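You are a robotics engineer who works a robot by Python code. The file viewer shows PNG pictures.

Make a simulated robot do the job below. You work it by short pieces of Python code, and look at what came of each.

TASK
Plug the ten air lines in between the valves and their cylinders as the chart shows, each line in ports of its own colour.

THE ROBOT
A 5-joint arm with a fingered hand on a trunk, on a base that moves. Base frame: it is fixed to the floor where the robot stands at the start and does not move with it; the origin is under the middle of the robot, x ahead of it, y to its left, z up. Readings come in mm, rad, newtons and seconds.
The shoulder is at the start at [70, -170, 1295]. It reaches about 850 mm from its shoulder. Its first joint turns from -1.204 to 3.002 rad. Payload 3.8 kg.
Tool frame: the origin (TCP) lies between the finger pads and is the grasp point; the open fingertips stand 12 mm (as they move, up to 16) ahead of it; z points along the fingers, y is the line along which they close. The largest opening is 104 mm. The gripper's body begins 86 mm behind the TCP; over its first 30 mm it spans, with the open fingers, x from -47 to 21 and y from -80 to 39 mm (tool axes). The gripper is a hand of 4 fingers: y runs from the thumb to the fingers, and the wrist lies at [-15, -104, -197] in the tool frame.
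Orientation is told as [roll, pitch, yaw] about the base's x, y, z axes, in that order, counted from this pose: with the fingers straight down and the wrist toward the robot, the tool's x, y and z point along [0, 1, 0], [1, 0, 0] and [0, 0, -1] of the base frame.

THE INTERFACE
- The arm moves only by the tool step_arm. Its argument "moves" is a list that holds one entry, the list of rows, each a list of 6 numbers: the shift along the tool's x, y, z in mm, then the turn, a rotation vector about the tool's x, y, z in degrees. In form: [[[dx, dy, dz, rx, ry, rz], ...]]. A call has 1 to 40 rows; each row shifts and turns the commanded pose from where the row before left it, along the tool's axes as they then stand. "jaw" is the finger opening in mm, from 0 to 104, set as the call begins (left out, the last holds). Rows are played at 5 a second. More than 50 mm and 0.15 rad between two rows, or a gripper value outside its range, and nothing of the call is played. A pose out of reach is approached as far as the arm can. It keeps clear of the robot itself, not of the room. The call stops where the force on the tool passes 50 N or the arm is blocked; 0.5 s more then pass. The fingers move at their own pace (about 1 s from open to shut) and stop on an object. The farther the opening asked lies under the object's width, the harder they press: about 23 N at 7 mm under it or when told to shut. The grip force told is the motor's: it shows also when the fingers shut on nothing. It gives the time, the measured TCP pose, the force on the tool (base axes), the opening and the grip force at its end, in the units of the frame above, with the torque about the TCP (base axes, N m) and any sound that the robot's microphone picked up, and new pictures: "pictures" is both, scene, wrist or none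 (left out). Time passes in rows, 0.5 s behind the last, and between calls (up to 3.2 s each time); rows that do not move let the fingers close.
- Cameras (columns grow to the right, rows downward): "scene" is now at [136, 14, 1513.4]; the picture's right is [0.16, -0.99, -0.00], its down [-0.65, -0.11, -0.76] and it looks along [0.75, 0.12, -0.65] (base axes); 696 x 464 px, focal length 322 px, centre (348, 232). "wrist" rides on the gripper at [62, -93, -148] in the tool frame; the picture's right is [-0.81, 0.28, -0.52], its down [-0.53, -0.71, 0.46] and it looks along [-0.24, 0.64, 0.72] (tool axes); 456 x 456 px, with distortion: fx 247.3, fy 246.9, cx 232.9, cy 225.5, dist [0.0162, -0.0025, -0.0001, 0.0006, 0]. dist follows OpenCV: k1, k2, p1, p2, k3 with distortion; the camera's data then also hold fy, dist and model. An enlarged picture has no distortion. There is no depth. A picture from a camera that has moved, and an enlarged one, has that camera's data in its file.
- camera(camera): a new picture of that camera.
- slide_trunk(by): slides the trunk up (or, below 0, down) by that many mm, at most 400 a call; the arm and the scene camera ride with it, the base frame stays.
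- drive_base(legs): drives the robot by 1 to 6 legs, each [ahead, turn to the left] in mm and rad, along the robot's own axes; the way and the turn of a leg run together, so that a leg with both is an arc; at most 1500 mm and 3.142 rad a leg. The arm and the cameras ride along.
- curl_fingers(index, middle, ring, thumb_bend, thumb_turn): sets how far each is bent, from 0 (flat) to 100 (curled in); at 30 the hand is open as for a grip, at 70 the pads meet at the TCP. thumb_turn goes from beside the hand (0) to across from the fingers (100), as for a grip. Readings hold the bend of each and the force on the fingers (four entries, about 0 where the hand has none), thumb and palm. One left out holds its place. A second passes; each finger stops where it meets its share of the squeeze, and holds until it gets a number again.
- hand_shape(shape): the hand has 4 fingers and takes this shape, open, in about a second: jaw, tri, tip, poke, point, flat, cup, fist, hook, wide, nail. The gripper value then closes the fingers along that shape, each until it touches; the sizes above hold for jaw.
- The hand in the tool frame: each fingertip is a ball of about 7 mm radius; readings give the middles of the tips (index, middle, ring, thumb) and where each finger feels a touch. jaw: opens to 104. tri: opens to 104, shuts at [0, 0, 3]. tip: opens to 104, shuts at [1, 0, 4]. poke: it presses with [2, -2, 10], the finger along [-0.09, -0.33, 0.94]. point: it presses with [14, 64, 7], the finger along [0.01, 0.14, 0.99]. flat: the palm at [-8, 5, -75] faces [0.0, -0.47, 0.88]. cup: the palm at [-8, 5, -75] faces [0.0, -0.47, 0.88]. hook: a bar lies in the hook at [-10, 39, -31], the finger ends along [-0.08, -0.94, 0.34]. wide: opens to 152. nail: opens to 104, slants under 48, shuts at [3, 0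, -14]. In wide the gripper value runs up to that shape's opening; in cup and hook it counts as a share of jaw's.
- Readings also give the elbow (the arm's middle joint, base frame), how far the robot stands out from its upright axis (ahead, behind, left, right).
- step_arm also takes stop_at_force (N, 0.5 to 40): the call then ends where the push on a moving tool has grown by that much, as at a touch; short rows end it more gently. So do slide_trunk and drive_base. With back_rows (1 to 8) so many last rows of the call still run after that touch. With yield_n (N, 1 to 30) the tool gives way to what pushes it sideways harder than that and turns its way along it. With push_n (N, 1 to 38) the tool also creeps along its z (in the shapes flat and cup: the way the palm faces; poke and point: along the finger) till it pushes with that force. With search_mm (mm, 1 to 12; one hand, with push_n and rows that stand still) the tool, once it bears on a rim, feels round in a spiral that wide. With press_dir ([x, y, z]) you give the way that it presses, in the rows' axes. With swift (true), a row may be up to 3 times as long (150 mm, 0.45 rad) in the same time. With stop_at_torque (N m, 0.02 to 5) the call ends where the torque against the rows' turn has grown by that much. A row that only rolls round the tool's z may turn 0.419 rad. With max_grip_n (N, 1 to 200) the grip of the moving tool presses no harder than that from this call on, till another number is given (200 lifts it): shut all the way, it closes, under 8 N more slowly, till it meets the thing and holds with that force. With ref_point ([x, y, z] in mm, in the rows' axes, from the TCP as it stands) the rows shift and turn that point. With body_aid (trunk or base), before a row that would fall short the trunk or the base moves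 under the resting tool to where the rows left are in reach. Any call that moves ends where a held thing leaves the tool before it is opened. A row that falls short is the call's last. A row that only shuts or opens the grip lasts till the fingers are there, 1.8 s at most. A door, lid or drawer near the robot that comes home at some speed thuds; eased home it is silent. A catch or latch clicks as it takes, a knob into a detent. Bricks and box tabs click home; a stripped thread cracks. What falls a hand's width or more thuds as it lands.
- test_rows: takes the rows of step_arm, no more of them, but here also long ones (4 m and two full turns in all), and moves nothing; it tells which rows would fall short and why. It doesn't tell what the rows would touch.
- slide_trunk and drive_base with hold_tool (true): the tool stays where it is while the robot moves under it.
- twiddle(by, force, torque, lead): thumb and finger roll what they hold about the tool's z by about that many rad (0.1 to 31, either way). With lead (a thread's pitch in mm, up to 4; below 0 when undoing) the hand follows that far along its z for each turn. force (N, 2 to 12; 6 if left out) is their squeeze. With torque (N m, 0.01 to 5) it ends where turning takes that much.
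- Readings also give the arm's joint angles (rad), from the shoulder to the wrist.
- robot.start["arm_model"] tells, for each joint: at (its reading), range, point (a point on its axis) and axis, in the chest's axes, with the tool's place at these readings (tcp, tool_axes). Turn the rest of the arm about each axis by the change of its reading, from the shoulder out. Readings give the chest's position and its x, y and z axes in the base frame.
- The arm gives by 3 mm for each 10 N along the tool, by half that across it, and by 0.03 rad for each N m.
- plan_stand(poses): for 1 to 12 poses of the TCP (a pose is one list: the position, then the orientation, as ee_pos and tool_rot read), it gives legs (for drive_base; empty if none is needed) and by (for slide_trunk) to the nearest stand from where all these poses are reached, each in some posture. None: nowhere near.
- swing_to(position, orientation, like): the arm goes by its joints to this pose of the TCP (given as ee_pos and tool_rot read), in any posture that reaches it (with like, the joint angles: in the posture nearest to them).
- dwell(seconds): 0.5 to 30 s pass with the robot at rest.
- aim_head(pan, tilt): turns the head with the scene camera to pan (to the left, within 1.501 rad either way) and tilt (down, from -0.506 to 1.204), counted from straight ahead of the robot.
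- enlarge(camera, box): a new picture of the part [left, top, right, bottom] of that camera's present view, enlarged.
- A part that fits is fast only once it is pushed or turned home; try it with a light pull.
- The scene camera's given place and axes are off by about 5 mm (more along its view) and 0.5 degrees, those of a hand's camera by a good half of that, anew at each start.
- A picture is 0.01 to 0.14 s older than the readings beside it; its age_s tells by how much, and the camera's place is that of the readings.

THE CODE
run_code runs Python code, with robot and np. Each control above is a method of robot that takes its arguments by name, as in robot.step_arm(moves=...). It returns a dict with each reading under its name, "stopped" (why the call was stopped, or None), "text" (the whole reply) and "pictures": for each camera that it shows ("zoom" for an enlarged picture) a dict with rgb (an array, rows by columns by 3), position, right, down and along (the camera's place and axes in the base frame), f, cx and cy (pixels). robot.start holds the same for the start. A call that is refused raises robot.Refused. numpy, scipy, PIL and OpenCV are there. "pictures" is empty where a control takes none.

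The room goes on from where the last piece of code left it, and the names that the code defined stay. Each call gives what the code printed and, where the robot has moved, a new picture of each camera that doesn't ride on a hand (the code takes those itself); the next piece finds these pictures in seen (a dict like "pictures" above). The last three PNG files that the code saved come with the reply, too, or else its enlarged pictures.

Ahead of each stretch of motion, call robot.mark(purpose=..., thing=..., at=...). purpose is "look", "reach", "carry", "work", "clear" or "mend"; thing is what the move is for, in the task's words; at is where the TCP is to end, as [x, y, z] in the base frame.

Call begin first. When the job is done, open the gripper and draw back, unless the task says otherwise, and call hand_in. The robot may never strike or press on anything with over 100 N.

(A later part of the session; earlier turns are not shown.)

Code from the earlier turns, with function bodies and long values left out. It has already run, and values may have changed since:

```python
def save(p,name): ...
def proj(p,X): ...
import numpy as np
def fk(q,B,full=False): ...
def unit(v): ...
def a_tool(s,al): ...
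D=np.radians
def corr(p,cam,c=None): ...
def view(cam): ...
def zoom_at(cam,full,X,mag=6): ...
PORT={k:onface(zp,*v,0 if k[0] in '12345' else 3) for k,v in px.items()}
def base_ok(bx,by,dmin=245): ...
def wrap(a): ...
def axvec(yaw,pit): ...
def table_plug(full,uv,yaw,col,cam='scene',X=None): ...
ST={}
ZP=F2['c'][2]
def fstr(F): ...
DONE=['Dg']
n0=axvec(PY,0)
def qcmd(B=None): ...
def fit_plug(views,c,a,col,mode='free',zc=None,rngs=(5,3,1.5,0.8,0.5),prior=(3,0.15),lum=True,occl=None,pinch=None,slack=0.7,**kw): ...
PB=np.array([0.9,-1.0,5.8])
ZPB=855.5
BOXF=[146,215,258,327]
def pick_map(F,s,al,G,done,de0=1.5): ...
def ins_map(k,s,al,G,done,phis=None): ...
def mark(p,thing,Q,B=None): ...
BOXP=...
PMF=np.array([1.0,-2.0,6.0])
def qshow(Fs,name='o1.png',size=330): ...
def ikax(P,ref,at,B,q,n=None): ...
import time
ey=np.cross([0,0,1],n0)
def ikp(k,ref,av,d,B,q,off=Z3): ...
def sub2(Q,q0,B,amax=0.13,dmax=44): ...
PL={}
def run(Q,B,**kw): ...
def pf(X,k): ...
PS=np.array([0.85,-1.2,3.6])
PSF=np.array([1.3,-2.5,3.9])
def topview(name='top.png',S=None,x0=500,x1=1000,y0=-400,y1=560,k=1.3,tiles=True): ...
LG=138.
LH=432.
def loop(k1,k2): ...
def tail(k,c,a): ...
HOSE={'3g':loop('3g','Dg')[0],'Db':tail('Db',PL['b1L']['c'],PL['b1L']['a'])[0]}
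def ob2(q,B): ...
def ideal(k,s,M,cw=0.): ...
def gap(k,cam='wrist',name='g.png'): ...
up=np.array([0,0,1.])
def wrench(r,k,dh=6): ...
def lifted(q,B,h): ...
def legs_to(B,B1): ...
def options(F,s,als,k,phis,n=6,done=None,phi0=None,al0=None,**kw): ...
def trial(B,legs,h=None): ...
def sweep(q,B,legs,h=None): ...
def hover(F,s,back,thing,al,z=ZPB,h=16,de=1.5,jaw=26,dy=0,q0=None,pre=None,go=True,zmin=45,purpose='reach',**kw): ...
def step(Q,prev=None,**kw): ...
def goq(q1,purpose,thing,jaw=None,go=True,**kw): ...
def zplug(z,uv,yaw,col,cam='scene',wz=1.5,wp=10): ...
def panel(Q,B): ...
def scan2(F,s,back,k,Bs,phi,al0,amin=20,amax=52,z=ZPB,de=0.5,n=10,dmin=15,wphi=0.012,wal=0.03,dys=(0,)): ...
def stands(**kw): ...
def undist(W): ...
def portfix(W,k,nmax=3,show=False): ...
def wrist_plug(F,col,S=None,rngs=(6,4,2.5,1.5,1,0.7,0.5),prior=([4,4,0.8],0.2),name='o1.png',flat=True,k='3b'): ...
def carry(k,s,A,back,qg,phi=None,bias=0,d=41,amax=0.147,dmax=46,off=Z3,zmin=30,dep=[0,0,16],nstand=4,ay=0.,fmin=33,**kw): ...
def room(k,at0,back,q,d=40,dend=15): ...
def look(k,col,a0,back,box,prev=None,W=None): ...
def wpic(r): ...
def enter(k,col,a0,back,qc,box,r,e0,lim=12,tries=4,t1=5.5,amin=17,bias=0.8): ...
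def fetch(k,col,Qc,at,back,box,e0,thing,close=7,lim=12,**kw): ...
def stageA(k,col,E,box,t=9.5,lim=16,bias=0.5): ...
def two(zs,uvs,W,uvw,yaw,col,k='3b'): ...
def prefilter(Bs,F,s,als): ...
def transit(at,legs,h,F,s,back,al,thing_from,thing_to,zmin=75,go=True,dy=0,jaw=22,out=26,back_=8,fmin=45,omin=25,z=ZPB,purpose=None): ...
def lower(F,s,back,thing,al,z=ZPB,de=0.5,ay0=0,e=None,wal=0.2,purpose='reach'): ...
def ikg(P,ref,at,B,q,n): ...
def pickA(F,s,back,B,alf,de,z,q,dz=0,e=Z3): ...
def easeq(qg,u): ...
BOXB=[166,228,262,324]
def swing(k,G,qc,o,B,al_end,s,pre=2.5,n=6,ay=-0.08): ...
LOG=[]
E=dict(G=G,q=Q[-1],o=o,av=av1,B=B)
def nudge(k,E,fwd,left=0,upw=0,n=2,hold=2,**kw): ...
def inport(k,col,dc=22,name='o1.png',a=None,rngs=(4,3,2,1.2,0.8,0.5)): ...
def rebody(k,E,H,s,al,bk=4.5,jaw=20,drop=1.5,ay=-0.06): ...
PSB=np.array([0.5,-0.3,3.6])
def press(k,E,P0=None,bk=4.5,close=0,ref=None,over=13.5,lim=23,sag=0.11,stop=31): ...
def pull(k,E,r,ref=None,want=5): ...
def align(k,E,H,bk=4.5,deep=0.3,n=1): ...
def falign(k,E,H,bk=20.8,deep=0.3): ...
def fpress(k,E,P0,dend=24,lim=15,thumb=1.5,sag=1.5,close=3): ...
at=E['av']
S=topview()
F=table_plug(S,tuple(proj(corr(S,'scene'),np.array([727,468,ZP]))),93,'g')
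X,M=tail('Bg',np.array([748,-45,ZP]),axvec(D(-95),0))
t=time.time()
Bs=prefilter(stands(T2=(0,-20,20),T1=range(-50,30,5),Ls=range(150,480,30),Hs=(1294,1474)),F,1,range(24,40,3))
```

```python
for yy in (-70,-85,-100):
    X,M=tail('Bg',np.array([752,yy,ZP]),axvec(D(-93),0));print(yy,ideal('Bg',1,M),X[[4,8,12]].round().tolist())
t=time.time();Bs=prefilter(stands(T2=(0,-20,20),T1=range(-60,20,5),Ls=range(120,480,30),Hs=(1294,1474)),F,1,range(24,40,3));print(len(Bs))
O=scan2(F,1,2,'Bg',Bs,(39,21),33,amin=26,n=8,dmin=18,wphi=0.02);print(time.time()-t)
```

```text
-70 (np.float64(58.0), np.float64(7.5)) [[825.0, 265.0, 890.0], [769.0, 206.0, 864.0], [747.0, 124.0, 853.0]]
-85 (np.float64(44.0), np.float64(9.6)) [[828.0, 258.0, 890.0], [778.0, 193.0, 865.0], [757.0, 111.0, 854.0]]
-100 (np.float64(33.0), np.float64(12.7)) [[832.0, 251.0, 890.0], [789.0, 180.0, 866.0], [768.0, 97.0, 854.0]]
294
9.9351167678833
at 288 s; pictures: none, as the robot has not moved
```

```python
t=time.time();Bs=prefilter(stands(T2=(0,-20,-40),T1=range(-60,20,5),Ls=range(120,600,40),Hs=(1174,1294,1474)),F,1,range(18,44,3));print(len(Bs))
O=scan2(F,1,2,'Bg',Bs,(36,39),33,amin=18,n=12,dmin=18,wphi=0.02);print(time.time()-t)
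```

```text
74
0 0.90 (0, 120, 10) [ 213. -134.] 94 1294 al 32.2 dy 0 [ 0.3  0.7  1.3 -1.   1.8] (130, 81) phi 15.0 [ 0.7  0.9  0.6 -1.6  2.7] m 0.23 se 0.20 panel 12 (59, 61)
1 1.39 (0, 200, 15) [206. -54.] 99 1382 al 29.4 dy 0 [-0.1  0.8  1.3 -0.8  2. ] (130, 83) phi 75.0 [-0.8  1.1  1.   0.1 -1.6] m 0.22 se 0.25 panel 12 (71, 44)
2 1.51 (0, 160, 10) [213. -94.] 94 1294 al 38.5 dy 0 [ 0.   0.8  1.4 -0.9  2. ] (130, 76) phi 9.0 [ 0.4  0.9  0.8 -1.7  2.8] m 0.13 se 0.17 panel 12 (55, 54)
3 2.07 (0, 240, 10) [215. -14.] 94 1382 al 22.9 dy 0 [-0.1  0.7  1.4 -1.   1.9] (132, 88) phi 75.0 [-0.8  1.2  1.1  0.2 -1.8] m 0.14 se 0.28 panel 5 (61, 52)
3.0093469619750977
at 288 s; pictures: none, as the robot has not moved
```

```python
def gridstands(xs=(130,170,210,245),ys=range(-300,301,40),ths=range(20,116,5),hs=(1204,1294,1384,1474)):
    B=ST['B'];o=[]
    for x in xs:
        for y in ys:
            if not base_ok(x,y): continue
            for th in ths:
                l,c=legs_to(B,np.array([x,y,D(th),0]))
                for h in hs: o.append((len(l),np.array([x,y,D(th),h]),c/900+abs(h-B[3])/1500+0.05*(abs(h-B[3])>15)))
    return o
def search(F,s,back,k,phi,al0,amin,dys=(0,),dmin=15,n=8,maxn=500,amax=52,Bs=None,**kw):
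    t=time.time();Bs=gridstands() if Bs is None else Bs;Gs=np.array([b[1] for b in Bs]).T;best=np.full(len(Bs),np.inf)
    pit=np.degrees(np.arcsin(-F['a'][2]))
    for dy in dys:
        yw=F['yaw']+dy;a=axvec(D(yw),0);Fq=dict(c=F['c']+18*a,a=a,yaw=yw)
        for al in range(int(amin),int(amax)+1,3):
            c1,p1,Q1=pick_map(Fq,s,al-pit,Gs,['Dg']);i=np.where(np.isfinite(c1))[0]
            if not len(i): continue
            c2,p2,Q2=ins_map(k,s,al,Gs[:,i],['Dg'] if k[0] not in 'CD' else ['Ag'],phis=np.arange(phi[0]-phi[1],phi[0]+phi[1]+1,3.))
            best[i]=np.minimum(best[i],np.where(np.isfinite(c2),0,1.0)+0.02*np.abs(p2-phi[0])*np.isfinite(c2)+0.03*abs(al-al0)+0.05*np.abs(p1[i]))
    c=best+np.array([b[2] for b in Bs]);sel=[Bs[i] for i in np.argsort(c)[:maxn] if np.isfinite(c[i])];print('candidates',np.isfinite(c).sum(),round(time.time()-t))
    return scan2(F,s,back,k,sel,phi,al0,amin=amin,amax=amax,n=n,dmin=dmin,dys=dys,**kw)
O=search(F,1,2,'Bg',(36,24),33,24,dys=(0,-4,-8),dmin=18,n=10,wphi=0.02,amax=42)
```

```text
candidates 1292 5
0 0.99 2 [ 210. -260.] 100 1204 al 37.5 dy 0 [ 0.6  0.7  0.9 -0.9  1.7] (130, 77) phi 33.0 [ 1.   0.9  0.4 -1.4  2.9] m 0.11 se 0.22 panel 12 (64, 57)
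1 1.06 2 [245. 220.] 40 1384 al 34.2 dy 0 [-0.  -0.   1.6 -0.7  0.8] (130, 80) phi 36.0 [ 0.2  0.4  1.5 -1.4  2.5] m 0.43 se 0.15 panel 12 (64, 61)
2 1.08 3 [170. 140.] 50 1384 al 34.9 dy 0 [ 0.2  0.1  1.3 -0.7  1.1] (130, 79) phi 36.0 [ 0.5  0.4  1.1 -1.3  2.6] m 0.37 se 0.20 panel 12 (64, 61)
3 1.09 3 [210. 180.] 45 1384 al 35.5 dy 0 [ 0.1  0.1  1.5 -0.7  1. ] (130, 79) phi 36.0 [ 0.3  0.4  1.3 -1.3  2.6] m 0.37 se 0.16 panel 12 (64, 59)
4 1.10 2 [245. 220.] 45 1384 al 35.1 dy 0 [-0.1  0.1  1.7 -0.7  1. ] (130, 79) phi 33.0 [ 0.2  0.5  1.5 -1.4  2.6] m 0.34 se 0.14 panel 12 (63, 62)
5 1.11 3 [ 130. -100.] 75 1204 al 33.2 dy 0 [ 0.6  0.4  1.2 -1.1  1.3] (130, 80) phi 36.0 [ 1.   0.7  0.6 -1.4  2.6] m 0.36 se 0.26 panel 12 (64, 63)
6 1.12 3 [ 170. -140.] 85 1204 al 29.0 dy 0 [ 0.6  0.6  1.2 -1.2  1.4] (130, 83) phi 27.0 [ 0.9  0.8  0.6 -1.6  2.6] m 0.27 se 0.22 panel 12 (63, 68)
7 1.13 3 [210. 180.] 50 1384 al 36.1 dy 0 [ 0.   0.2  1.5 -0.7  1.1] (130, 78) phi 33.0 [ 0.3  0.5  1.3 -1.4  2.7] m 0.29 se 0.16 panel 12 (63, 61)
8 1.14 2 [ 210. -180.] 90 1204 al 39.5 dy 0 [ 0.5  0.6  1.3 -1.1  1.7] (129, 75) phi 30.0 [ 0.7  0.8  0.9 -1.7  2.9] m 0.10 se 0.17 panel 12 (63, 57)
9 1.15 3 [170. 140.] 55 1384 al 34.4 dy 0 [ 0.1  0.2  1.4 -0.7  1.2] (130, 79) phi 30.0 [ 0.4  0.5  1.1 -1.3  2.6] m 0.33 se 0.19 panel 12 (63, 64)
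at 288 s; pictures: none, as the robot has not moved
```

```python
Fg3L=F;F=PL['b2R'];print(fstr(F))
X,M=tail('4b',np.array([722,385,ZP]),axvec(D(93),0));print(ideal('4b',-1,M))
O=search(F,-1,2,'4b',(-27,12),44,36,dmin=13,n=8,wphi=0.015,Bs=gridstands(ys=range(-330,0,30),ths=range(60,121,4),xs=(150,180,210,240)))
```

```text
c [ 724.7 -137.7  857.3] yaw -87.6 pit 0.1 n [175] med [0.05]
(np.float64(-64.0), np.float64(10.0))
candidates 406 0
0 0.67 1 [ 210. -180.] 96 1474 al 45.3 dy 0 [-0.6  0.6  1.3 -1.5  1.5] (177, 35) phi -18.0 [-0.7  1.1  1.1 -0.2  0.5] m 0.33 se 0.19 panel 7 (4, 3)
1 0.76 1 [ 210. -150.] 96 1474 al 46.5 dy 0 [-0.6  0.6  1.3 -1.5  1.5] (177, 35) phi -24.0 [-0.8  1.1  1.1 -0.3  0.5] m 0.25 se 0.18 panel 7 (3, 0)
2 0.81 2 [ 210. -240.] 100 1474 al 49.6 dy 0 [-0.4  0.6  1.1 -1.6  1.4] (178, 35) phi -18.0 [-0.6  1.1  1.  -0.3  0.4] m 0.47 se 0.20 panel 7 (5, 1)
3 0.94 2 [ 210. -210.] 100 1474 al 51.7 dy 0 [-0.5  0.6  1.2 -1.6  1.4] (178, 35) phi -24.0 [-0.7  1.1  1.  -0.3  0.4] m 0.39 se 0.19 panel 7 (4, -3)
4 0.94 3 [ 180. -120.] 92 1474 al 44.3 dy 0 [-0.6  0.6  1.3 -1.4  1.5] (177, 36) phi -18.0 [-0.7  1.1  1.  -0.   0.4] m 0.31 se 0.23 panel 7 (4, 4)
5 1.00 3 [180. -90.] 92 1474 al 44.9 dy 0 [-0.7  0.6  1.3 -1.3  1.5] (177, 35) phi -24.0 [-0.8  1.1  1.  -0.1  0.5] m 0.23 se 0.22 panel 7 (3, 1)
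6 1.10 1 [ 210. -120.] 96 1474 al 47.1 dy 0 [-0.7  0.6  1.3 -1.5  1.5] (177, 35) phi -27.0 [-0.9  1.1  1.2 -0.3  0.5] m 0.17 se 0.17 panel 7 (2, -3)
7 1.15 3 [ 180. -150.] 96 1474 al 50.6 dy 0 [-0.5  0.6  1.2 -1.5  1.4] (178, 35) phi -24.0 [-0.7  1.1  1.  -0.2  0.3] m 0.35 se 0.21 panel 7 (4, -3)
at 288 s; pictures: none, as the robot has not moved
```

```python
legs=[[88,D(12.5)]];B1=trial(ST['B'],legs,1474);O=scan2(F,-1,2,'4b',[(0,B1,0)],(-27,15),44,dmin=13)
r=transit(at,legs,1474,F,-1,2,44,'blue plug in valve 3','blue air line, right plug',jaw=20,zmin=75,out=28,go=False)
```

```text
0 0.42 0 [ 210. -166.] 96 1474 al 46.6 dy 0 [-0.6  0.6  1.3 -1.5  1.5] (177, 35) phi -21.0 [-0.8  1.1  1.1 -0.3  0.5] m 0.29 se 0.18 panel 7 (3, 0)
waypoint [-0.24  0.91  1.53 -1.89  2.03] [[857.0, -91.0, 945.0], [829.0, 58.0, 1037.0], [807.0, 133.0, 1037.0]] min table/face/hose 74 76 25
rows 15 
 table [88, 91, 101, 121, 119, 112, 108, 102, 96, 90, 86, 82, 78, 75, 74] 
 face [23, 24, 27, 33, 44, 52, 57, 60, 64, 67, 68, 70, 73, 75, 76] 
 plugs [-1, -2, 2, 21, 21, 28, 39, 49, 55, 59, 59, 48, 37, 30, 25] 
 elbow 307.0 every row is in reach
at 288 s; pictures: scene
```

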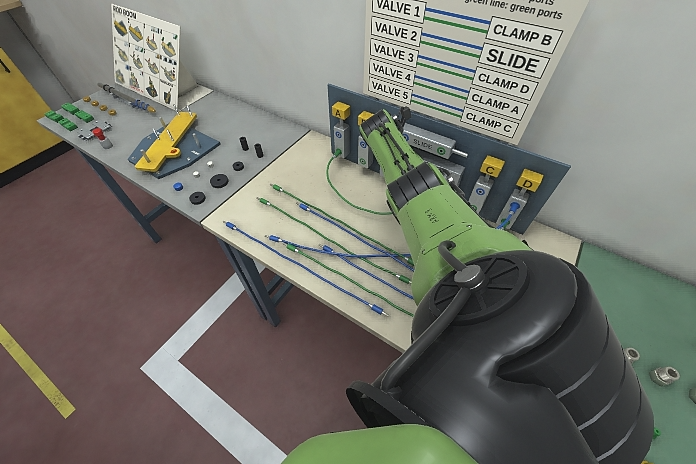

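```python
legs=[[88,D(11.5)]]
r=transit(at,legs,1474,F,-1,2,44,'blue plug in valve 3','blue air line, right plug',jaw=22,zmin=95,omin=42,out=28);B=ST['B']
W=view('wrist');save(W,'w.png')
Q=hover(F,-1,2,'blue air line, right plug',44,z=855,de=0,jaw=23,zmin=60,go=False);print([fk(q,B)[0].round().astype(int).tolist() for q in Q])
```

```text
waypoint [-0.29  0.96  1.61 -1.89  2.09] [[862.0, -81.0, 965.0], [836.0, 61.0, 1057.0], [815.0, 133.0, 1057.0]] min table/face/hose 94 73 42
rows 15 
 table [88, 91, 101, 122, 120, 116, 114, 111, 106, 103, 100, 98, 96, 95, 94] 
 face [23, 24, 27, 33, 44, 51, 56, 58, 62, 65, 66, 68, 70, 72, 73] 
 plugs [-1, -2, 2, 21, 23, 29, 42, 53, 61, 66, 69, 63, 54, 47, 42] 
 elbow 310.0 every row is in reach
  t 291.5 F [0.1 0.1 0.2] w 23.1 g 0.1 stop None heard None
[0.1, 0.0, 0.0, 0.1, 0.1, 0.0]
  t 293.1 F [ 0.3 -0.3  0.5] w 23.1 g 0.0 stop None heard None
  t 294.9 F [ 0.  -0.4  0. ] w 23.1 g 0.1 stop None heard None
   sync: meas-cmd [ 0.4 -0.6 -0.4] [0. 0. 0.]
[ 208.5 -168.1] 95.0 1474.8
alpha 41.9 q [-0.61  0.62  1.35 -1.47  1.53] at grasp (177, 37) face [194.]
rows 11 
 table [178, 165, 145, 126, 108, 90, 73, 56, 37, 22, 13] 
 face [107, 113, 121, 130, 140, 150, 161, 172, 184, 192, 194] 
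 plugs [102, 89, 71, 57, 46, 32, 21, 19, 22, 28, 32] 
 elbow 380.0 every row is in reach
[[814, 121, 1049], [808, 102, 1035], [798, 72, 1016], [789, 42, 996], [779, 12, 977], [768, -19, 959], [757, -49, 941], [746, -79, 922], [735, -108, 901], [728, -126, 886], [725, -132, 876]]
at 295 s; pictures: scene, w.png
```

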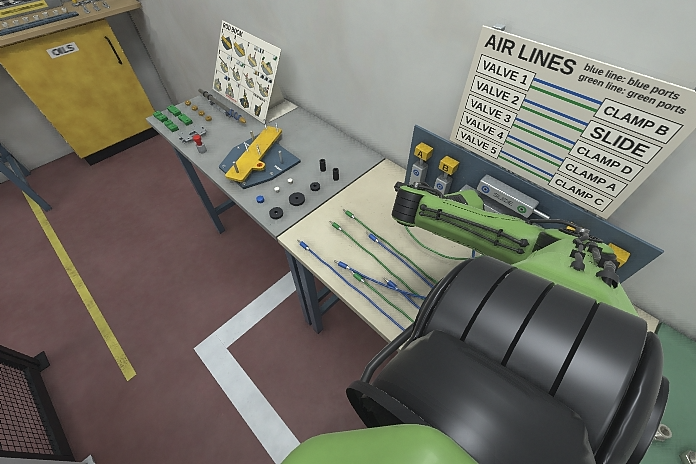

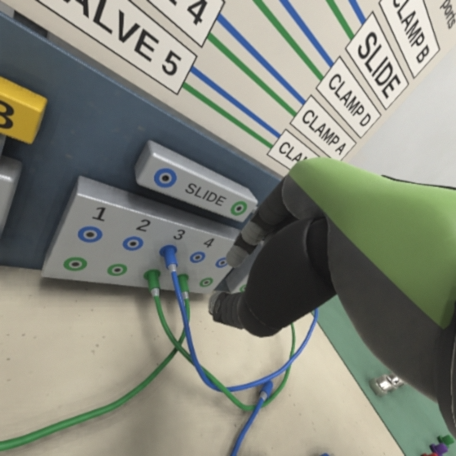

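```python
mark('reach','blue air line, right plug',Q);r=run(Q,B,jaw=23)
F0=F;F=wrist_plug(F0,'b',k='5b');e=F['e']
if np.linalg.norm(F['c']-F0['c'])<5 and F['n'][0]>50:
    qg,A=lower(F,-1,1.5,'blue air line, right plug',44,z=854.3,e=e*[1,1,0.5]+[0,0,-0.35],de=0.5)
    Qc,at=carry('4b',-1,A,1.5,qg,phi=-20,bias=-5,ay=-0.05,off=-e,zmin=40,dep=[0,0,20]);room('4b',at,1.5,Qc[-1])
```

```text
t 297.5 F [-0.3  0.1  0.1] w 23.1 g 0.1 stop None heard None
   portfix [ 0.  -0.2 -0.5] [('Cb', [0.0, -0.2, -0.5]), ('Cg', [-0.1, -0.2, -0.4])]
c [ 724.2 -136.6  857.2] yaw -87.2 pit -0.0 n [82] med [0.06] moved [-0.5  1.1 -0.1] e [ 1.5  2.2 -0.4]
  t 298.5 F [0.4 1.  3. ] w 23.1 g 0.1 stop None heard None
tip centres above table [7. 8.] F [0.4 1.  3. ] [2.6, 0.0, 0.1, 0.0, 0.4, 0.1]
alpha 43.0 flat 43 ay 0.4 tips (along, side) [(np.float64(-1.3), np.float64(19.2)), (np.float64(-2.7), np.float64(-18.8))] touch [[2.3, 19.6, 12.0], None, None, None]
phi -17.0 q [-0.89  1.2   1.18 -0.14  0.69] of [np.float64(-78.0), np.float64(-17.0)]
rows 15 
 table [9, 22, 33, 45, 59, 73, 82, 87, 88, 88, 91, 95, 96, 94, 93] 
 panel [196, 192, 187, 181, 177, 171, 162, 148, 130, 112, 92, 72, 55, 44, 35] 
 plugs [35, 30, 23, 18, 19, 15, 14, 17, 26, 23, 21, 21, 16, 8, 9] 
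 pinch [[724, -135, 867], [738, -114, 891], [753, -86, 919], [775, -58, 942], [811, -27, 950], [852, 4, 954], [892, 41, 960], [912, 59, 955]] every row is in reach
(0,0) m 0.28/0.38 miss 0.0 panel 6 ob (7, 12) | (10,0) m 0.34/0.41 miss 0.0 panel 6 ob (4, 1) | (-10,0) m 0.29/0.48 miss 0.0 panel 1 ob (14, 25) | (0,6) m 0.30/0.39 miss 0.0 panel 5 ob (5, 13) | (0,-6) m 0.27/0.40 miss 0.0 panel 5 ob (11, 12)
at 299 s; pictures: scene, w.png, o1.png
```

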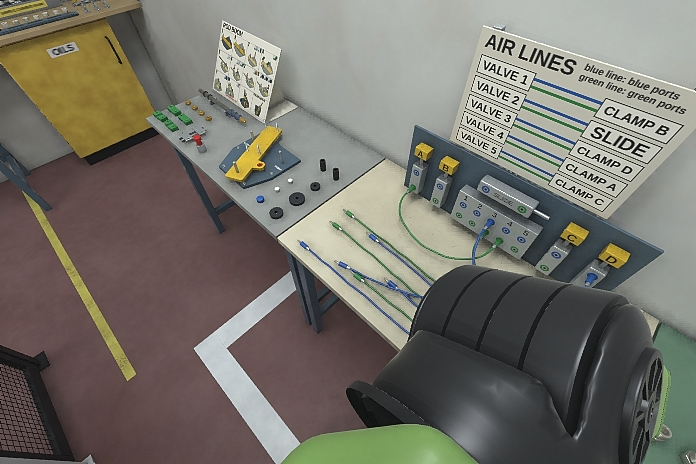

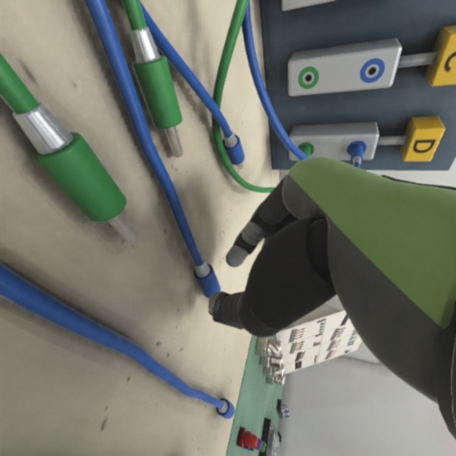

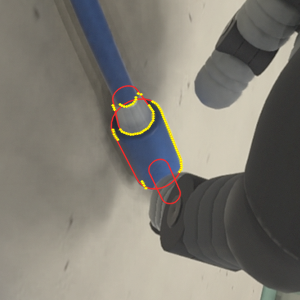

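```python
def roty(a,ang): c,s_=np.cos(ang),np.sin(ang);return np.array([c*a[0]+s_*a[2],a[1],-s_*a[0]+c*a[2]])
def enter2(k,col,a_pick,a0,back,qc,box,r,e0,lim=18,tries=3,kap=0.5,pre=2.6,av_end=None):
    B=ST['B'].copy();prev=None;e=e0.copy();LOG.clear();dlt=None
    for i in range(tries+1):
        G=look(k,col,a0,back,box,prev,wpic(r));LOG.append(G)
        if G['n']<22: print('no fit');return None
        c,a=G['c'],G['a'];prev=(c,a);pc,Rk=fk(qc,B);bk=(c-PS)@a;Pp=c-bk*a;L=28+bk;lat=np.linalg.norm(G['lat']);Fa=-np.array(r['contact_force'])@n0
        if i==0: en=G['p']+G['R']@Pp-pc-Rk@Pp;e=e+(en-e)*(0.8 if G['nport'] else 0.35);dlt=wrap(np.arctan2(a[0],a[2])-np.arctan2(a_pick[0],a_pick[2]))
        o=-e;E=dict(G=G,q=qc,Pp=Pp,bk=bk,o=o,av=Rk.T@n0,inside=False,B=B)
        if i>0 and G['dep']>1.6 and lat<(2.6 if G['dep']<2.6 else 3.4): E['inside']=True;return E
        if i==tries: break
        near=G['dep']>-2.5;ap=roty(a,np.clip(dlt*(0.22 if near else kap),-0.16,0.16));aw=G['R']@ap;tilt=np.degrees(np.arccos(aw@n0));av0=Rk.T@n0;av1=av0 if av_end is None else av_end
        Sn=pf(G['p']+G['R']@(Pp+L*ap),k);n=int(np.clip(np.ceil(tilt/8),1,5));Q=[];q=qc
        if near: q=ikax(pc+Rk@Pp-(2.5+0.45*max(Fa,0))*n0,Pp,av0,B,q);Q.append(q)
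        steps=([(-7.5,0,0)] if np.linalg.norm(Sn[1:])>3.5 and not near else [])+[(-5.5,0,0),(-0.8,0,pre*0.5)]+[(0,(j+1)/n,pre) for j in range(n)]
        for tip,u,d in steps:
            w=unit(aw*(1-u)+n0*u);q=ikax(PORT[k]+o+(tip-0.5+1.0*u)*n0-(L-d)*w,Pp,unit(av0*(1-u)+av1*u),B,q);Q.append(q)
        print('   e',e.round(1),'drift %.1f tilt %.1f tip now'%(np.degrees(dlt),tilt),Sn.round(1),'rows',len(Q));Q=sub2(Q,qc,B);r=run(Q,B,max_grip_n=lim,pictures='wrist');qc=Q[-1]
        if r['stopped']: return None
    print('not in');return E
def stage2(k,col,E,box,t=10,lim=14):
    B=E['B'];G=E['G'];q=E['q'];p,R=fk(q,B);Pp=E['Pp'];av=E['av'];cm=pf(p+R@Pp-E['o'],k);Q=[]
    dl=np.clip(cm-pf(G['p']+G['R']@Pp,k),-2,2)*(0.4 if G['nport'] else 0.15);E['o']=E['o']+dl[1]*ey+dl[2]*up
    for tt,w in ((6.5,0.7),(8,1),(t,1),(t,1)): q=ikp(k,Pp,av,31+E['bk']-tt,B,q,E['o']+(1-w)*(cm[1]*ey+cm[2]*up));Q.append(q)
    r=run(np.array(Q),B,max_grip_n=lim,stop_at_force=11,pictures='wrist');E['q']=q
    G=look(k,col,G['a'],E['bk'],box,(G['c'],G['a']),wpic(r));LOG.append(G);E['G']=G;ST['p'],ST['R']=G['p'],G['R'];print('   pinch',pf(G['p']+G['R']@PS,k).round(1),r['finger forces'],end=' ');E['side']=wrench(r,k);return r
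def fetch2(k,col,Qc,a_pick,at,back,box,e0,thing,close=22,lim=18,t2=10,lim2=14,**kw):
    B=ST['B'];mark('carry',thing,Qc);LOG.clear();r=run(Qc,B,jaw=0,max_grip_n=close,pictures='wrist');E=None
    if not r['stopped']:
        robot.mark(purpose='work',thing='feed the plug into port '+k,at=(PORT[k]-(25+back)*n0).round().tolist());E=enter2(k,col,a_pick,at,back,Qc[-1],box,r,e0,lim=lim,**kw)
        if E and E['inside']: r=stage2(k,col,E,box,t2,lim2)
    if LOG: qshow(LOG[-4:],'o1.png')
    return E
Qc[:4]=easeq(qg,-1.0);PMF[1]=-1.0
E=fetch2('4b','b',Qc,a_tool(-1,D(A)),at,1.5,BOXP,e,'blue air line to valve 4')
```

```text
t 302.8 F [ 0.4  0.6 -0.4] w 10.1 g 10.5 stop None heard None
  look n 75/77 ports 2 tip depth -13.1 off [1.3 0.1] dir -0.9 -1.3 | alpha 39.4 out -0.5 along 0.3 y 0.3 ay -3
   e [-1.4  3.2 -0.2] drift -3.5 tilt 0.5 tip now [16.1  1.6  1.1] rows 3
  t 304.1 F [-3.3  0.5 -0.2] w 10.6 g 14.3 stop None heard None
  look n 77/79 ports 2 tip depth 4.9 off [0.  0.6] dir 1.3 0.8 | alpha 36.8 out -0.5 along -0.1 y 0.4 ay -2
  t 305.2 F [-4.8 -0.3  0.9] w 10.1 g 14.1 stop None heard None
  look n 75/77 ports 2 tip depth 7.4 off [-0.1  0.9] dir 0.3 4.2 | alpha 33.5 out 1.5 along -1.8 y -0.4 ay -4
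   pinch [23.   0.8  1.9] [12.1, 0.1, 0.0, 0.1, 14.2, 0.0] axial 4.8 side(left,up) -0.0 0.9 | moment at hole (left,up) 23 13 | as side force on the tool -0.4 0.8
at 305 s; pictures: scene, o1.png
```

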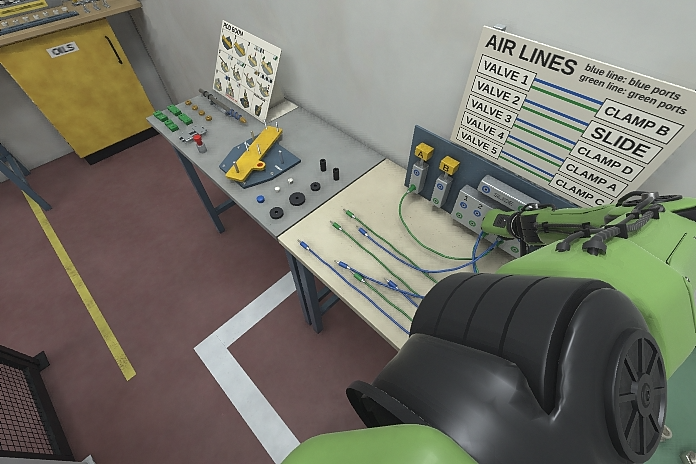

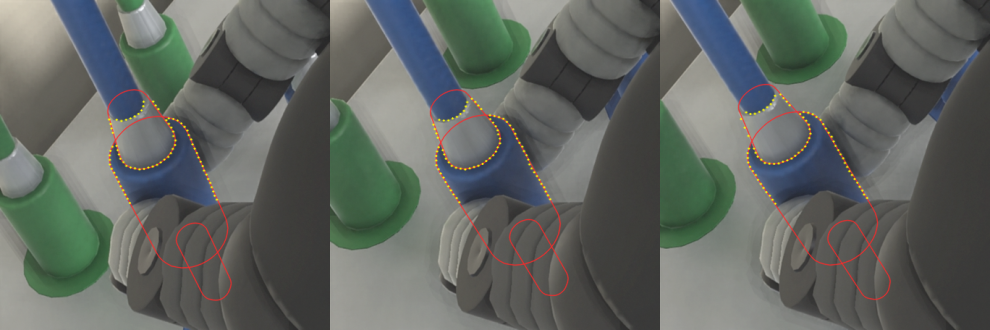

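```python
def rebody(k,E,s,al,dc,bk=4.5,jaw=20,drop=2.6,ay=-0.04):
    B=E['B'];q0=E['q'];at=unit(a_tool(s,D(al))+[0,ay,0])
    q1=ikp(k,PSB,at,dc+bk,B,q0,E['o']-up*drop);Q=np.r_[[q0],sub2([q0+(q1-q0)*0.6,q1],q0,B)];print('   ',panel(Q,B).round(),ob2(q1,B))
    mark('work','set the fingers on the plug for the final press',Q);r=run(Q,B,jaw=jaw);E.update(q=Q[-1],av=at);return r
r=rebody('4b',E,-1,41,23.6);H=inport('4b','b',23.6,a=E['G']['aw']);print('axis at pinch',pf(H['c']-4.5*H['a'],'4b').round(1),'PSB',pf(ST['p']+ST['R']@PSB,'4b').round(1))
```

```text
[11. 14. 17.] (12, 2)
  t 307.9 F [1.2 0.  0.1] w 19.6 g 0.2 stop None heard None
n [97] centre [23.8 -0.  -1. ] tip [-7.2 -0.   0.3] dir 0.0 2.4 last shift 0.0 pinch [26.5 -1.4 -3.6] e [ 0.6  2.6 -1.1]
axis at pinch [28.3 -0.  -1.2] PSB [26.2 -0.5 -3.7]
at 308 s; pictures: scene, o1.png
```

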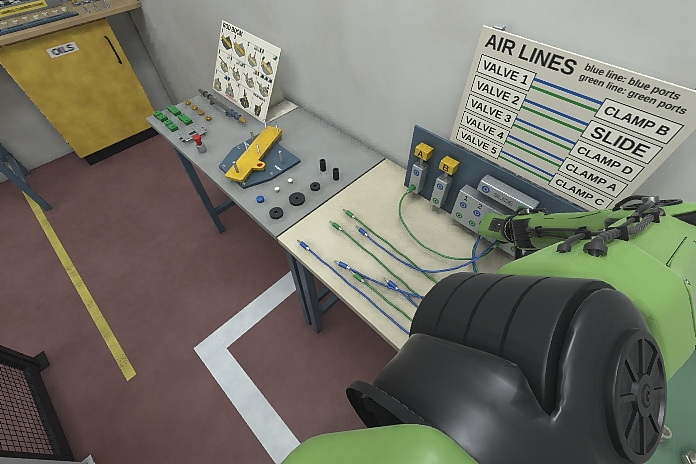

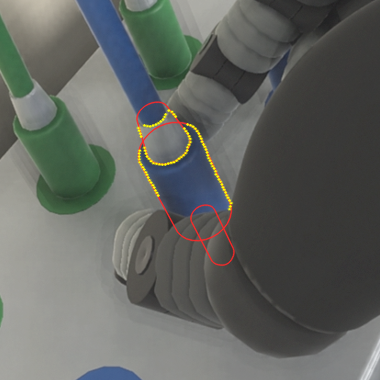

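```python
P0=align('4b',E,H,bk=4.0,deep=0.4);r=press('4b',E,P0,bk=4.0,close=3,sag=0.06)
if r.get('heard')=='snap': r=pull('4b',E,r)
G=look('4b','b',E['av'],2,BOXP,None,view('wrist'));qshow([G],'o1.png')
```

```text
t 308.6 F [0.5 0.9 0. ] w 19.6 g 0.1 stop None heard None
  t 311.7 F [-10.9  -1.2  -2.2] w 8.6 g 22.7 stop None heard snap
   pinch [16.3  1.2  0.9] [23.4, 0.1, 0.1, 0.0, 22.7, 0.0] margin 0.39 axial 11.0 side(left,up) -0.5 -2.2 | moment at hole (left,up) -32 97 | as side force on the tool -4.3 -1.4
  t 312.8 F [ 3.1  1.7 -0.9] w 8.2 g 23.2 stop None heard None
  look n 66/69 ports 2 tip depth 17.9 off [ 1.1 -0.8] dir 2.5 -1.1 | alpha 41.2 out -2.1 along 4.3 y -0.0 ay 0
at 313 s; pictures: scene, o1.png
```

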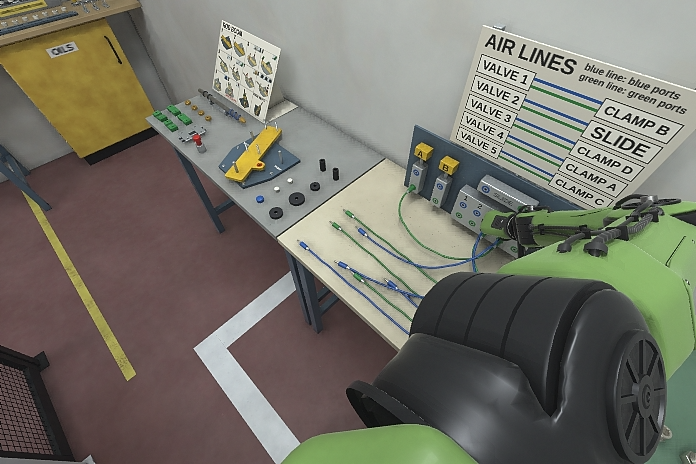

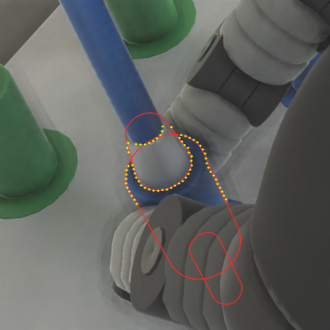

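```python
print(DONE);at=E['av'];S=topview();z=zoom_at('scene',S,np.array([720,330,860.]),5);save(z,'z.png')
```

```text
['Dg', '3g', 'Db', 'Ag', '4g', '3b', '4b']
at 313 s; pictures: top.png, z.png
```

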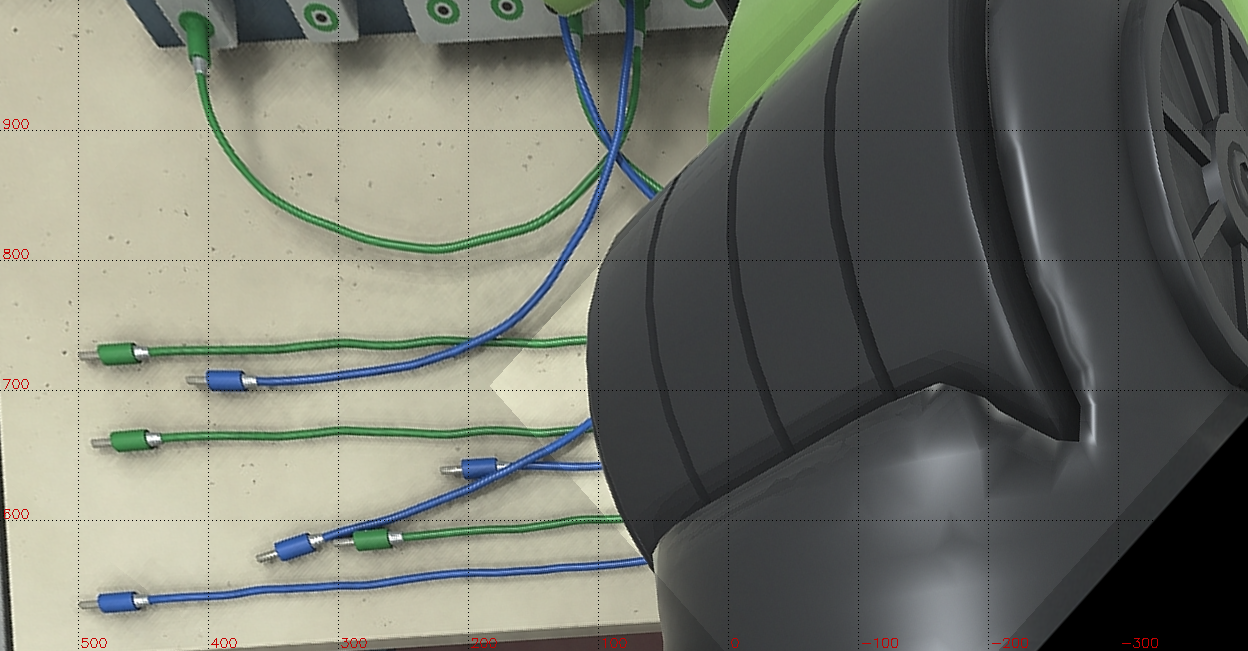

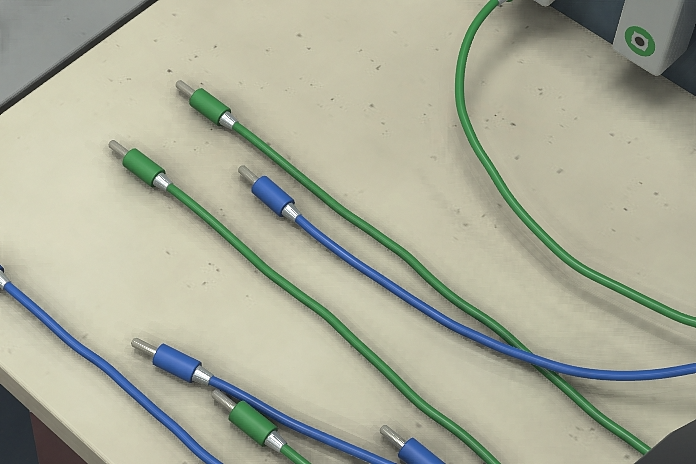

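```python
import inspect
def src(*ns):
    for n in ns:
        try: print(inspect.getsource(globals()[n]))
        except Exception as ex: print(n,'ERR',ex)
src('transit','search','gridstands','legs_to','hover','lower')
```

```text
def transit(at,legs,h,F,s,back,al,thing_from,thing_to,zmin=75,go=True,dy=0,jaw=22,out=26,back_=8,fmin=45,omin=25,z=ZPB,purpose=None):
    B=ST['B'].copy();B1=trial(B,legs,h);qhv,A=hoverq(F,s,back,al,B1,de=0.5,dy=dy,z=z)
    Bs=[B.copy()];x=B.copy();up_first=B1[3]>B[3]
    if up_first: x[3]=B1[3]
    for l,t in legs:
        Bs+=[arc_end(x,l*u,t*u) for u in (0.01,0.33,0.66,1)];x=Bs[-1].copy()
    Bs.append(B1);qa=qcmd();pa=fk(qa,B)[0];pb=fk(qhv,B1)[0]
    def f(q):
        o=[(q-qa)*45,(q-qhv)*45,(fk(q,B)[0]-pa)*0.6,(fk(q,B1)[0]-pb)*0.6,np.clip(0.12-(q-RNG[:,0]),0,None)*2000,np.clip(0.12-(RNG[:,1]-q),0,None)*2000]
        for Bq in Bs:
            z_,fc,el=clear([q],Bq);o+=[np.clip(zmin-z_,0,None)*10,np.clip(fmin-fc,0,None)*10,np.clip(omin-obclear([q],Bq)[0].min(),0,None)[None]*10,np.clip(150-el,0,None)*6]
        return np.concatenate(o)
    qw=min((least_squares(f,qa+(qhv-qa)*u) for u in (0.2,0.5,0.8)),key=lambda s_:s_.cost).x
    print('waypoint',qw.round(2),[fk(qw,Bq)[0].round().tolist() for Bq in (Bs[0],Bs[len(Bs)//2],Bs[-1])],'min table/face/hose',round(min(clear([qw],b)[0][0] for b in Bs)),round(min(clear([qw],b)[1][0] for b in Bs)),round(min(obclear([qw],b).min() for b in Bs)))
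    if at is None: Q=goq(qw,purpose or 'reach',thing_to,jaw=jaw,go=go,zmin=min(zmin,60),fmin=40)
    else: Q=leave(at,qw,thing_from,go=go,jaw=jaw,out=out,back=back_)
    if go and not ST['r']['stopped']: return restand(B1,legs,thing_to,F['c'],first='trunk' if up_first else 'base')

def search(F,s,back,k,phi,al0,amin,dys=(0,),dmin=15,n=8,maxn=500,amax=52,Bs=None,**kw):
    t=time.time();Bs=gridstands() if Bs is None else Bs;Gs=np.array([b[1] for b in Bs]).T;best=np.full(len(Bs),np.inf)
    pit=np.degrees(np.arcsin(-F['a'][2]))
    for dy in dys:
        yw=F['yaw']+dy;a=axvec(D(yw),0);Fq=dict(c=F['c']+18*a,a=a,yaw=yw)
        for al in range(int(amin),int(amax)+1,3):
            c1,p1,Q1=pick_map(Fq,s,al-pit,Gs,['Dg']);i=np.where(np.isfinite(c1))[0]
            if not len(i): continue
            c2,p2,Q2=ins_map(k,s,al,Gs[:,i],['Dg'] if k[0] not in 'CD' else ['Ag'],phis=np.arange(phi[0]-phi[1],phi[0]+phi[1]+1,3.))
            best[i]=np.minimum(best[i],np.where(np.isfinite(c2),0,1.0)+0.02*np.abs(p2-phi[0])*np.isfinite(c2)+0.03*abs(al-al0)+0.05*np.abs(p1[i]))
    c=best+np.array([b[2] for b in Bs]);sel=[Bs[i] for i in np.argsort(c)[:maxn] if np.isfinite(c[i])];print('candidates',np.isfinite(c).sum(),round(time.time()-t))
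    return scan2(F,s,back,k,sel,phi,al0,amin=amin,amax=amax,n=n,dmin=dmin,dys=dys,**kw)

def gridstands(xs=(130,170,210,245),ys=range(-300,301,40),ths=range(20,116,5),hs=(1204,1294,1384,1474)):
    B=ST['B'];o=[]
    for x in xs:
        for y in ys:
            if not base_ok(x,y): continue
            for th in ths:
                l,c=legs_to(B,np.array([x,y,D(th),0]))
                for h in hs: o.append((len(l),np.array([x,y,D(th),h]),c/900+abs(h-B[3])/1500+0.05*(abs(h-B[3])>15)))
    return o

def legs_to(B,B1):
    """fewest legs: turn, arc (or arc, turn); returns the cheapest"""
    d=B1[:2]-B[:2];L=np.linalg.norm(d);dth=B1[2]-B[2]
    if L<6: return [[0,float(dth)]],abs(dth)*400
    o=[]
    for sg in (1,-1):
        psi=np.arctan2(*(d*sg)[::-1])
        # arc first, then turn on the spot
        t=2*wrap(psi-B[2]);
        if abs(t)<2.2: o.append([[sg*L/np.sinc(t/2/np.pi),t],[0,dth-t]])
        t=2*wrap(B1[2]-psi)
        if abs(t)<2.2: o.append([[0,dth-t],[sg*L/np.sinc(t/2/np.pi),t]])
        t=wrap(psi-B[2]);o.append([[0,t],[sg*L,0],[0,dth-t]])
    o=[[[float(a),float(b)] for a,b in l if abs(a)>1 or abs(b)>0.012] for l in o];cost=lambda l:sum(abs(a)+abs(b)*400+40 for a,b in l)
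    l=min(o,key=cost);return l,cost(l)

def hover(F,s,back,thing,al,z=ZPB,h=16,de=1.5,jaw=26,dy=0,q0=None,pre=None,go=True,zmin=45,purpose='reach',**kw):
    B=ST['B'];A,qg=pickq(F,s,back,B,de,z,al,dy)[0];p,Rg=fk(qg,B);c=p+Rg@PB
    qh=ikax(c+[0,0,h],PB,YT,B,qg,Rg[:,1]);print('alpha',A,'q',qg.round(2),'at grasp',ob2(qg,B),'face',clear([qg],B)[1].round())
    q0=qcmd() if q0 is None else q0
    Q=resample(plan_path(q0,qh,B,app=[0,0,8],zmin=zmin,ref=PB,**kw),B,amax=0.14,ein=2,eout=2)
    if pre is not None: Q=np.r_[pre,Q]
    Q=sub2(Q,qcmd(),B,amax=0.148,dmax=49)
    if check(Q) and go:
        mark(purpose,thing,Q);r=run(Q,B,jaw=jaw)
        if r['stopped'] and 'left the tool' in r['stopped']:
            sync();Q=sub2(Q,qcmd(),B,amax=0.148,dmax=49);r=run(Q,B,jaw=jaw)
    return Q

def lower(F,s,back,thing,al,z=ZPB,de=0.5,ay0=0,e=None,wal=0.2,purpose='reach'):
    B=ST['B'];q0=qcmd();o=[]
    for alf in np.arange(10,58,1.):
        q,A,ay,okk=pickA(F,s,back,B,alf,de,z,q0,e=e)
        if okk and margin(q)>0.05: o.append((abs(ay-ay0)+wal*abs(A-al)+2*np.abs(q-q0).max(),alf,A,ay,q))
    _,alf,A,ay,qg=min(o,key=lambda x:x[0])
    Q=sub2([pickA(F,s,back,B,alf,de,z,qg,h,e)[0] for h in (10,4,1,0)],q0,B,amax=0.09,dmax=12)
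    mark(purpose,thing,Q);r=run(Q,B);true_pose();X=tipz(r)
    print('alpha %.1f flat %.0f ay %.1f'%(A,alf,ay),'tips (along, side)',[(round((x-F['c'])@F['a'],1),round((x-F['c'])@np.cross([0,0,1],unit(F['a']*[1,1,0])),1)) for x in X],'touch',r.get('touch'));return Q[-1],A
at 313 s; pictures: none, as the robot has not moved
```

```python
S=topview(); save(S,'s.png'); print(ST['B'],qcmd().round(2),DONE,HOSE.keys(),BOXP,BOXB,BOXF,PB,PS,PSB,PSF,ZPB,LG,LH)
```

```text
[ 210.    -165.8      1.657 1473.8  ] [-0.8   1.15  1.08 -0.1   0.59] ['Dg', '3g', 'Db', 'Ag', '4g', '3b', '4b'] dict_keys(['3g', '4g', '3b']) [184, 232, 264, 312] [166, 228, 262, 324] [146, 215, 258, 327] [ 0.9 -1.   5.8] [ 0.85 -1.2   3.6 ] [ 0.5 -0.3  3.6] [ 1.3 -2.5  3.9] 855.5 138.0 432.0
at 313 s; pictures: top.png, s.png
```

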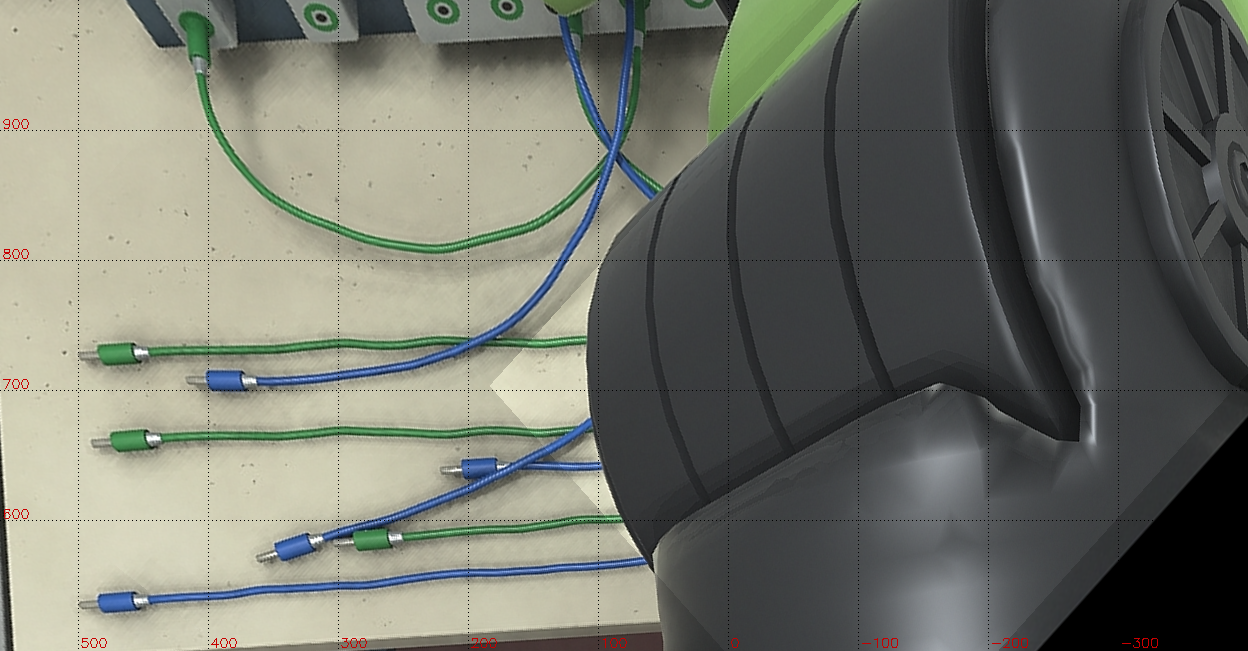

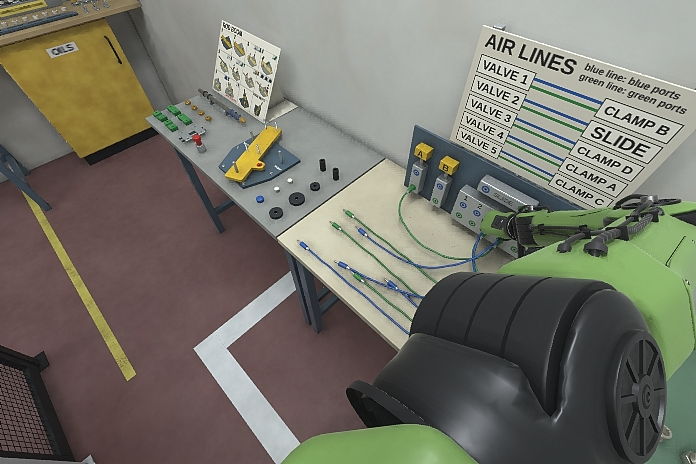

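```python
def mplug(X,yaw,col,S=None):
    S=view('scene') if S is None else S;X=np.array([X[0],X[1],ZP]);G_=fit_plug([('scene',zoom_at('scene',S,X,6))],X,axvec(D(yaw),0),col,rngs=(6,4,2.5,1.5,1,0.7,0.5),prior=([6,6,3],0.3),mode='table',zc=ZP,wz=1.5,wp=10);print(fstr(G_));return G_
print(Fg3L['c'],Fg3L['yaw'])
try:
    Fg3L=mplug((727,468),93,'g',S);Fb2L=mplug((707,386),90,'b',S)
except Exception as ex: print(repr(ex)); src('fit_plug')
HOSE['4b']=tail('4b',Fb2L['c'],Fb2L['a'])[0]
Bs=gridstands(xs=(170,210,245),ys=range(60,301,40),ths=range(30,76,5),hs=(1294,1384,1474))
o=search(Fg3L,1,2,'Bg',(38,12),33,28,amax=38,Bs=Bs)
```

```text
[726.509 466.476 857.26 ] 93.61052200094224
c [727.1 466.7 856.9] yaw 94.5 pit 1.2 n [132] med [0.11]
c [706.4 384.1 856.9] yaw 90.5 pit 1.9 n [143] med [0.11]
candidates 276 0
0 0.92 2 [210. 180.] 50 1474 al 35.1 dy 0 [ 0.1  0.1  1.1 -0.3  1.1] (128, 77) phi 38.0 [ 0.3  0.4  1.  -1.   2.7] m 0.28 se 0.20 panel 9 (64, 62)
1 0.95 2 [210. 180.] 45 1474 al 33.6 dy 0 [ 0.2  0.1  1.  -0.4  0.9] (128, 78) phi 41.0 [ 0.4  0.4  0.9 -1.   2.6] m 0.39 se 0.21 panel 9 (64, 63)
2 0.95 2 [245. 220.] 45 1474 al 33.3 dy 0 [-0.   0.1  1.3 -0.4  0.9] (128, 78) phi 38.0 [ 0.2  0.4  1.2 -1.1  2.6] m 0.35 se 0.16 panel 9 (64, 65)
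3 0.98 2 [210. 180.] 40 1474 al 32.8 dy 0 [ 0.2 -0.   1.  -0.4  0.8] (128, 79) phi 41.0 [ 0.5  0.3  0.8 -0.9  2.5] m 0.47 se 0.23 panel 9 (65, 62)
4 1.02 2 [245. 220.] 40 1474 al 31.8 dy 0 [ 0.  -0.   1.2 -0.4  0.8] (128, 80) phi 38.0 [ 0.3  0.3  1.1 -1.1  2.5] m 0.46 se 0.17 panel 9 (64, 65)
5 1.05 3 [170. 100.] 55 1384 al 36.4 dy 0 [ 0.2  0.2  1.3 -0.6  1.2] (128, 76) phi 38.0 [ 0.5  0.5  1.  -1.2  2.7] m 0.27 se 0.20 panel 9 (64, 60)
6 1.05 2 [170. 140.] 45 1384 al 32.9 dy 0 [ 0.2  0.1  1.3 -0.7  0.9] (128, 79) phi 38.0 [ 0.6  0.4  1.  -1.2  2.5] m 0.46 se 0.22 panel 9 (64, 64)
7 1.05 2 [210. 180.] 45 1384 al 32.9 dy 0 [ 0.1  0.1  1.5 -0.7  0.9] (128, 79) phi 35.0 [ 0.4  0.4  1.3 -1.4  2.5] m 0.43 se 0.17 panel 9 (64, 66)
at 313 s; pictures: 938_zoom.png, 939_zoom.png
```

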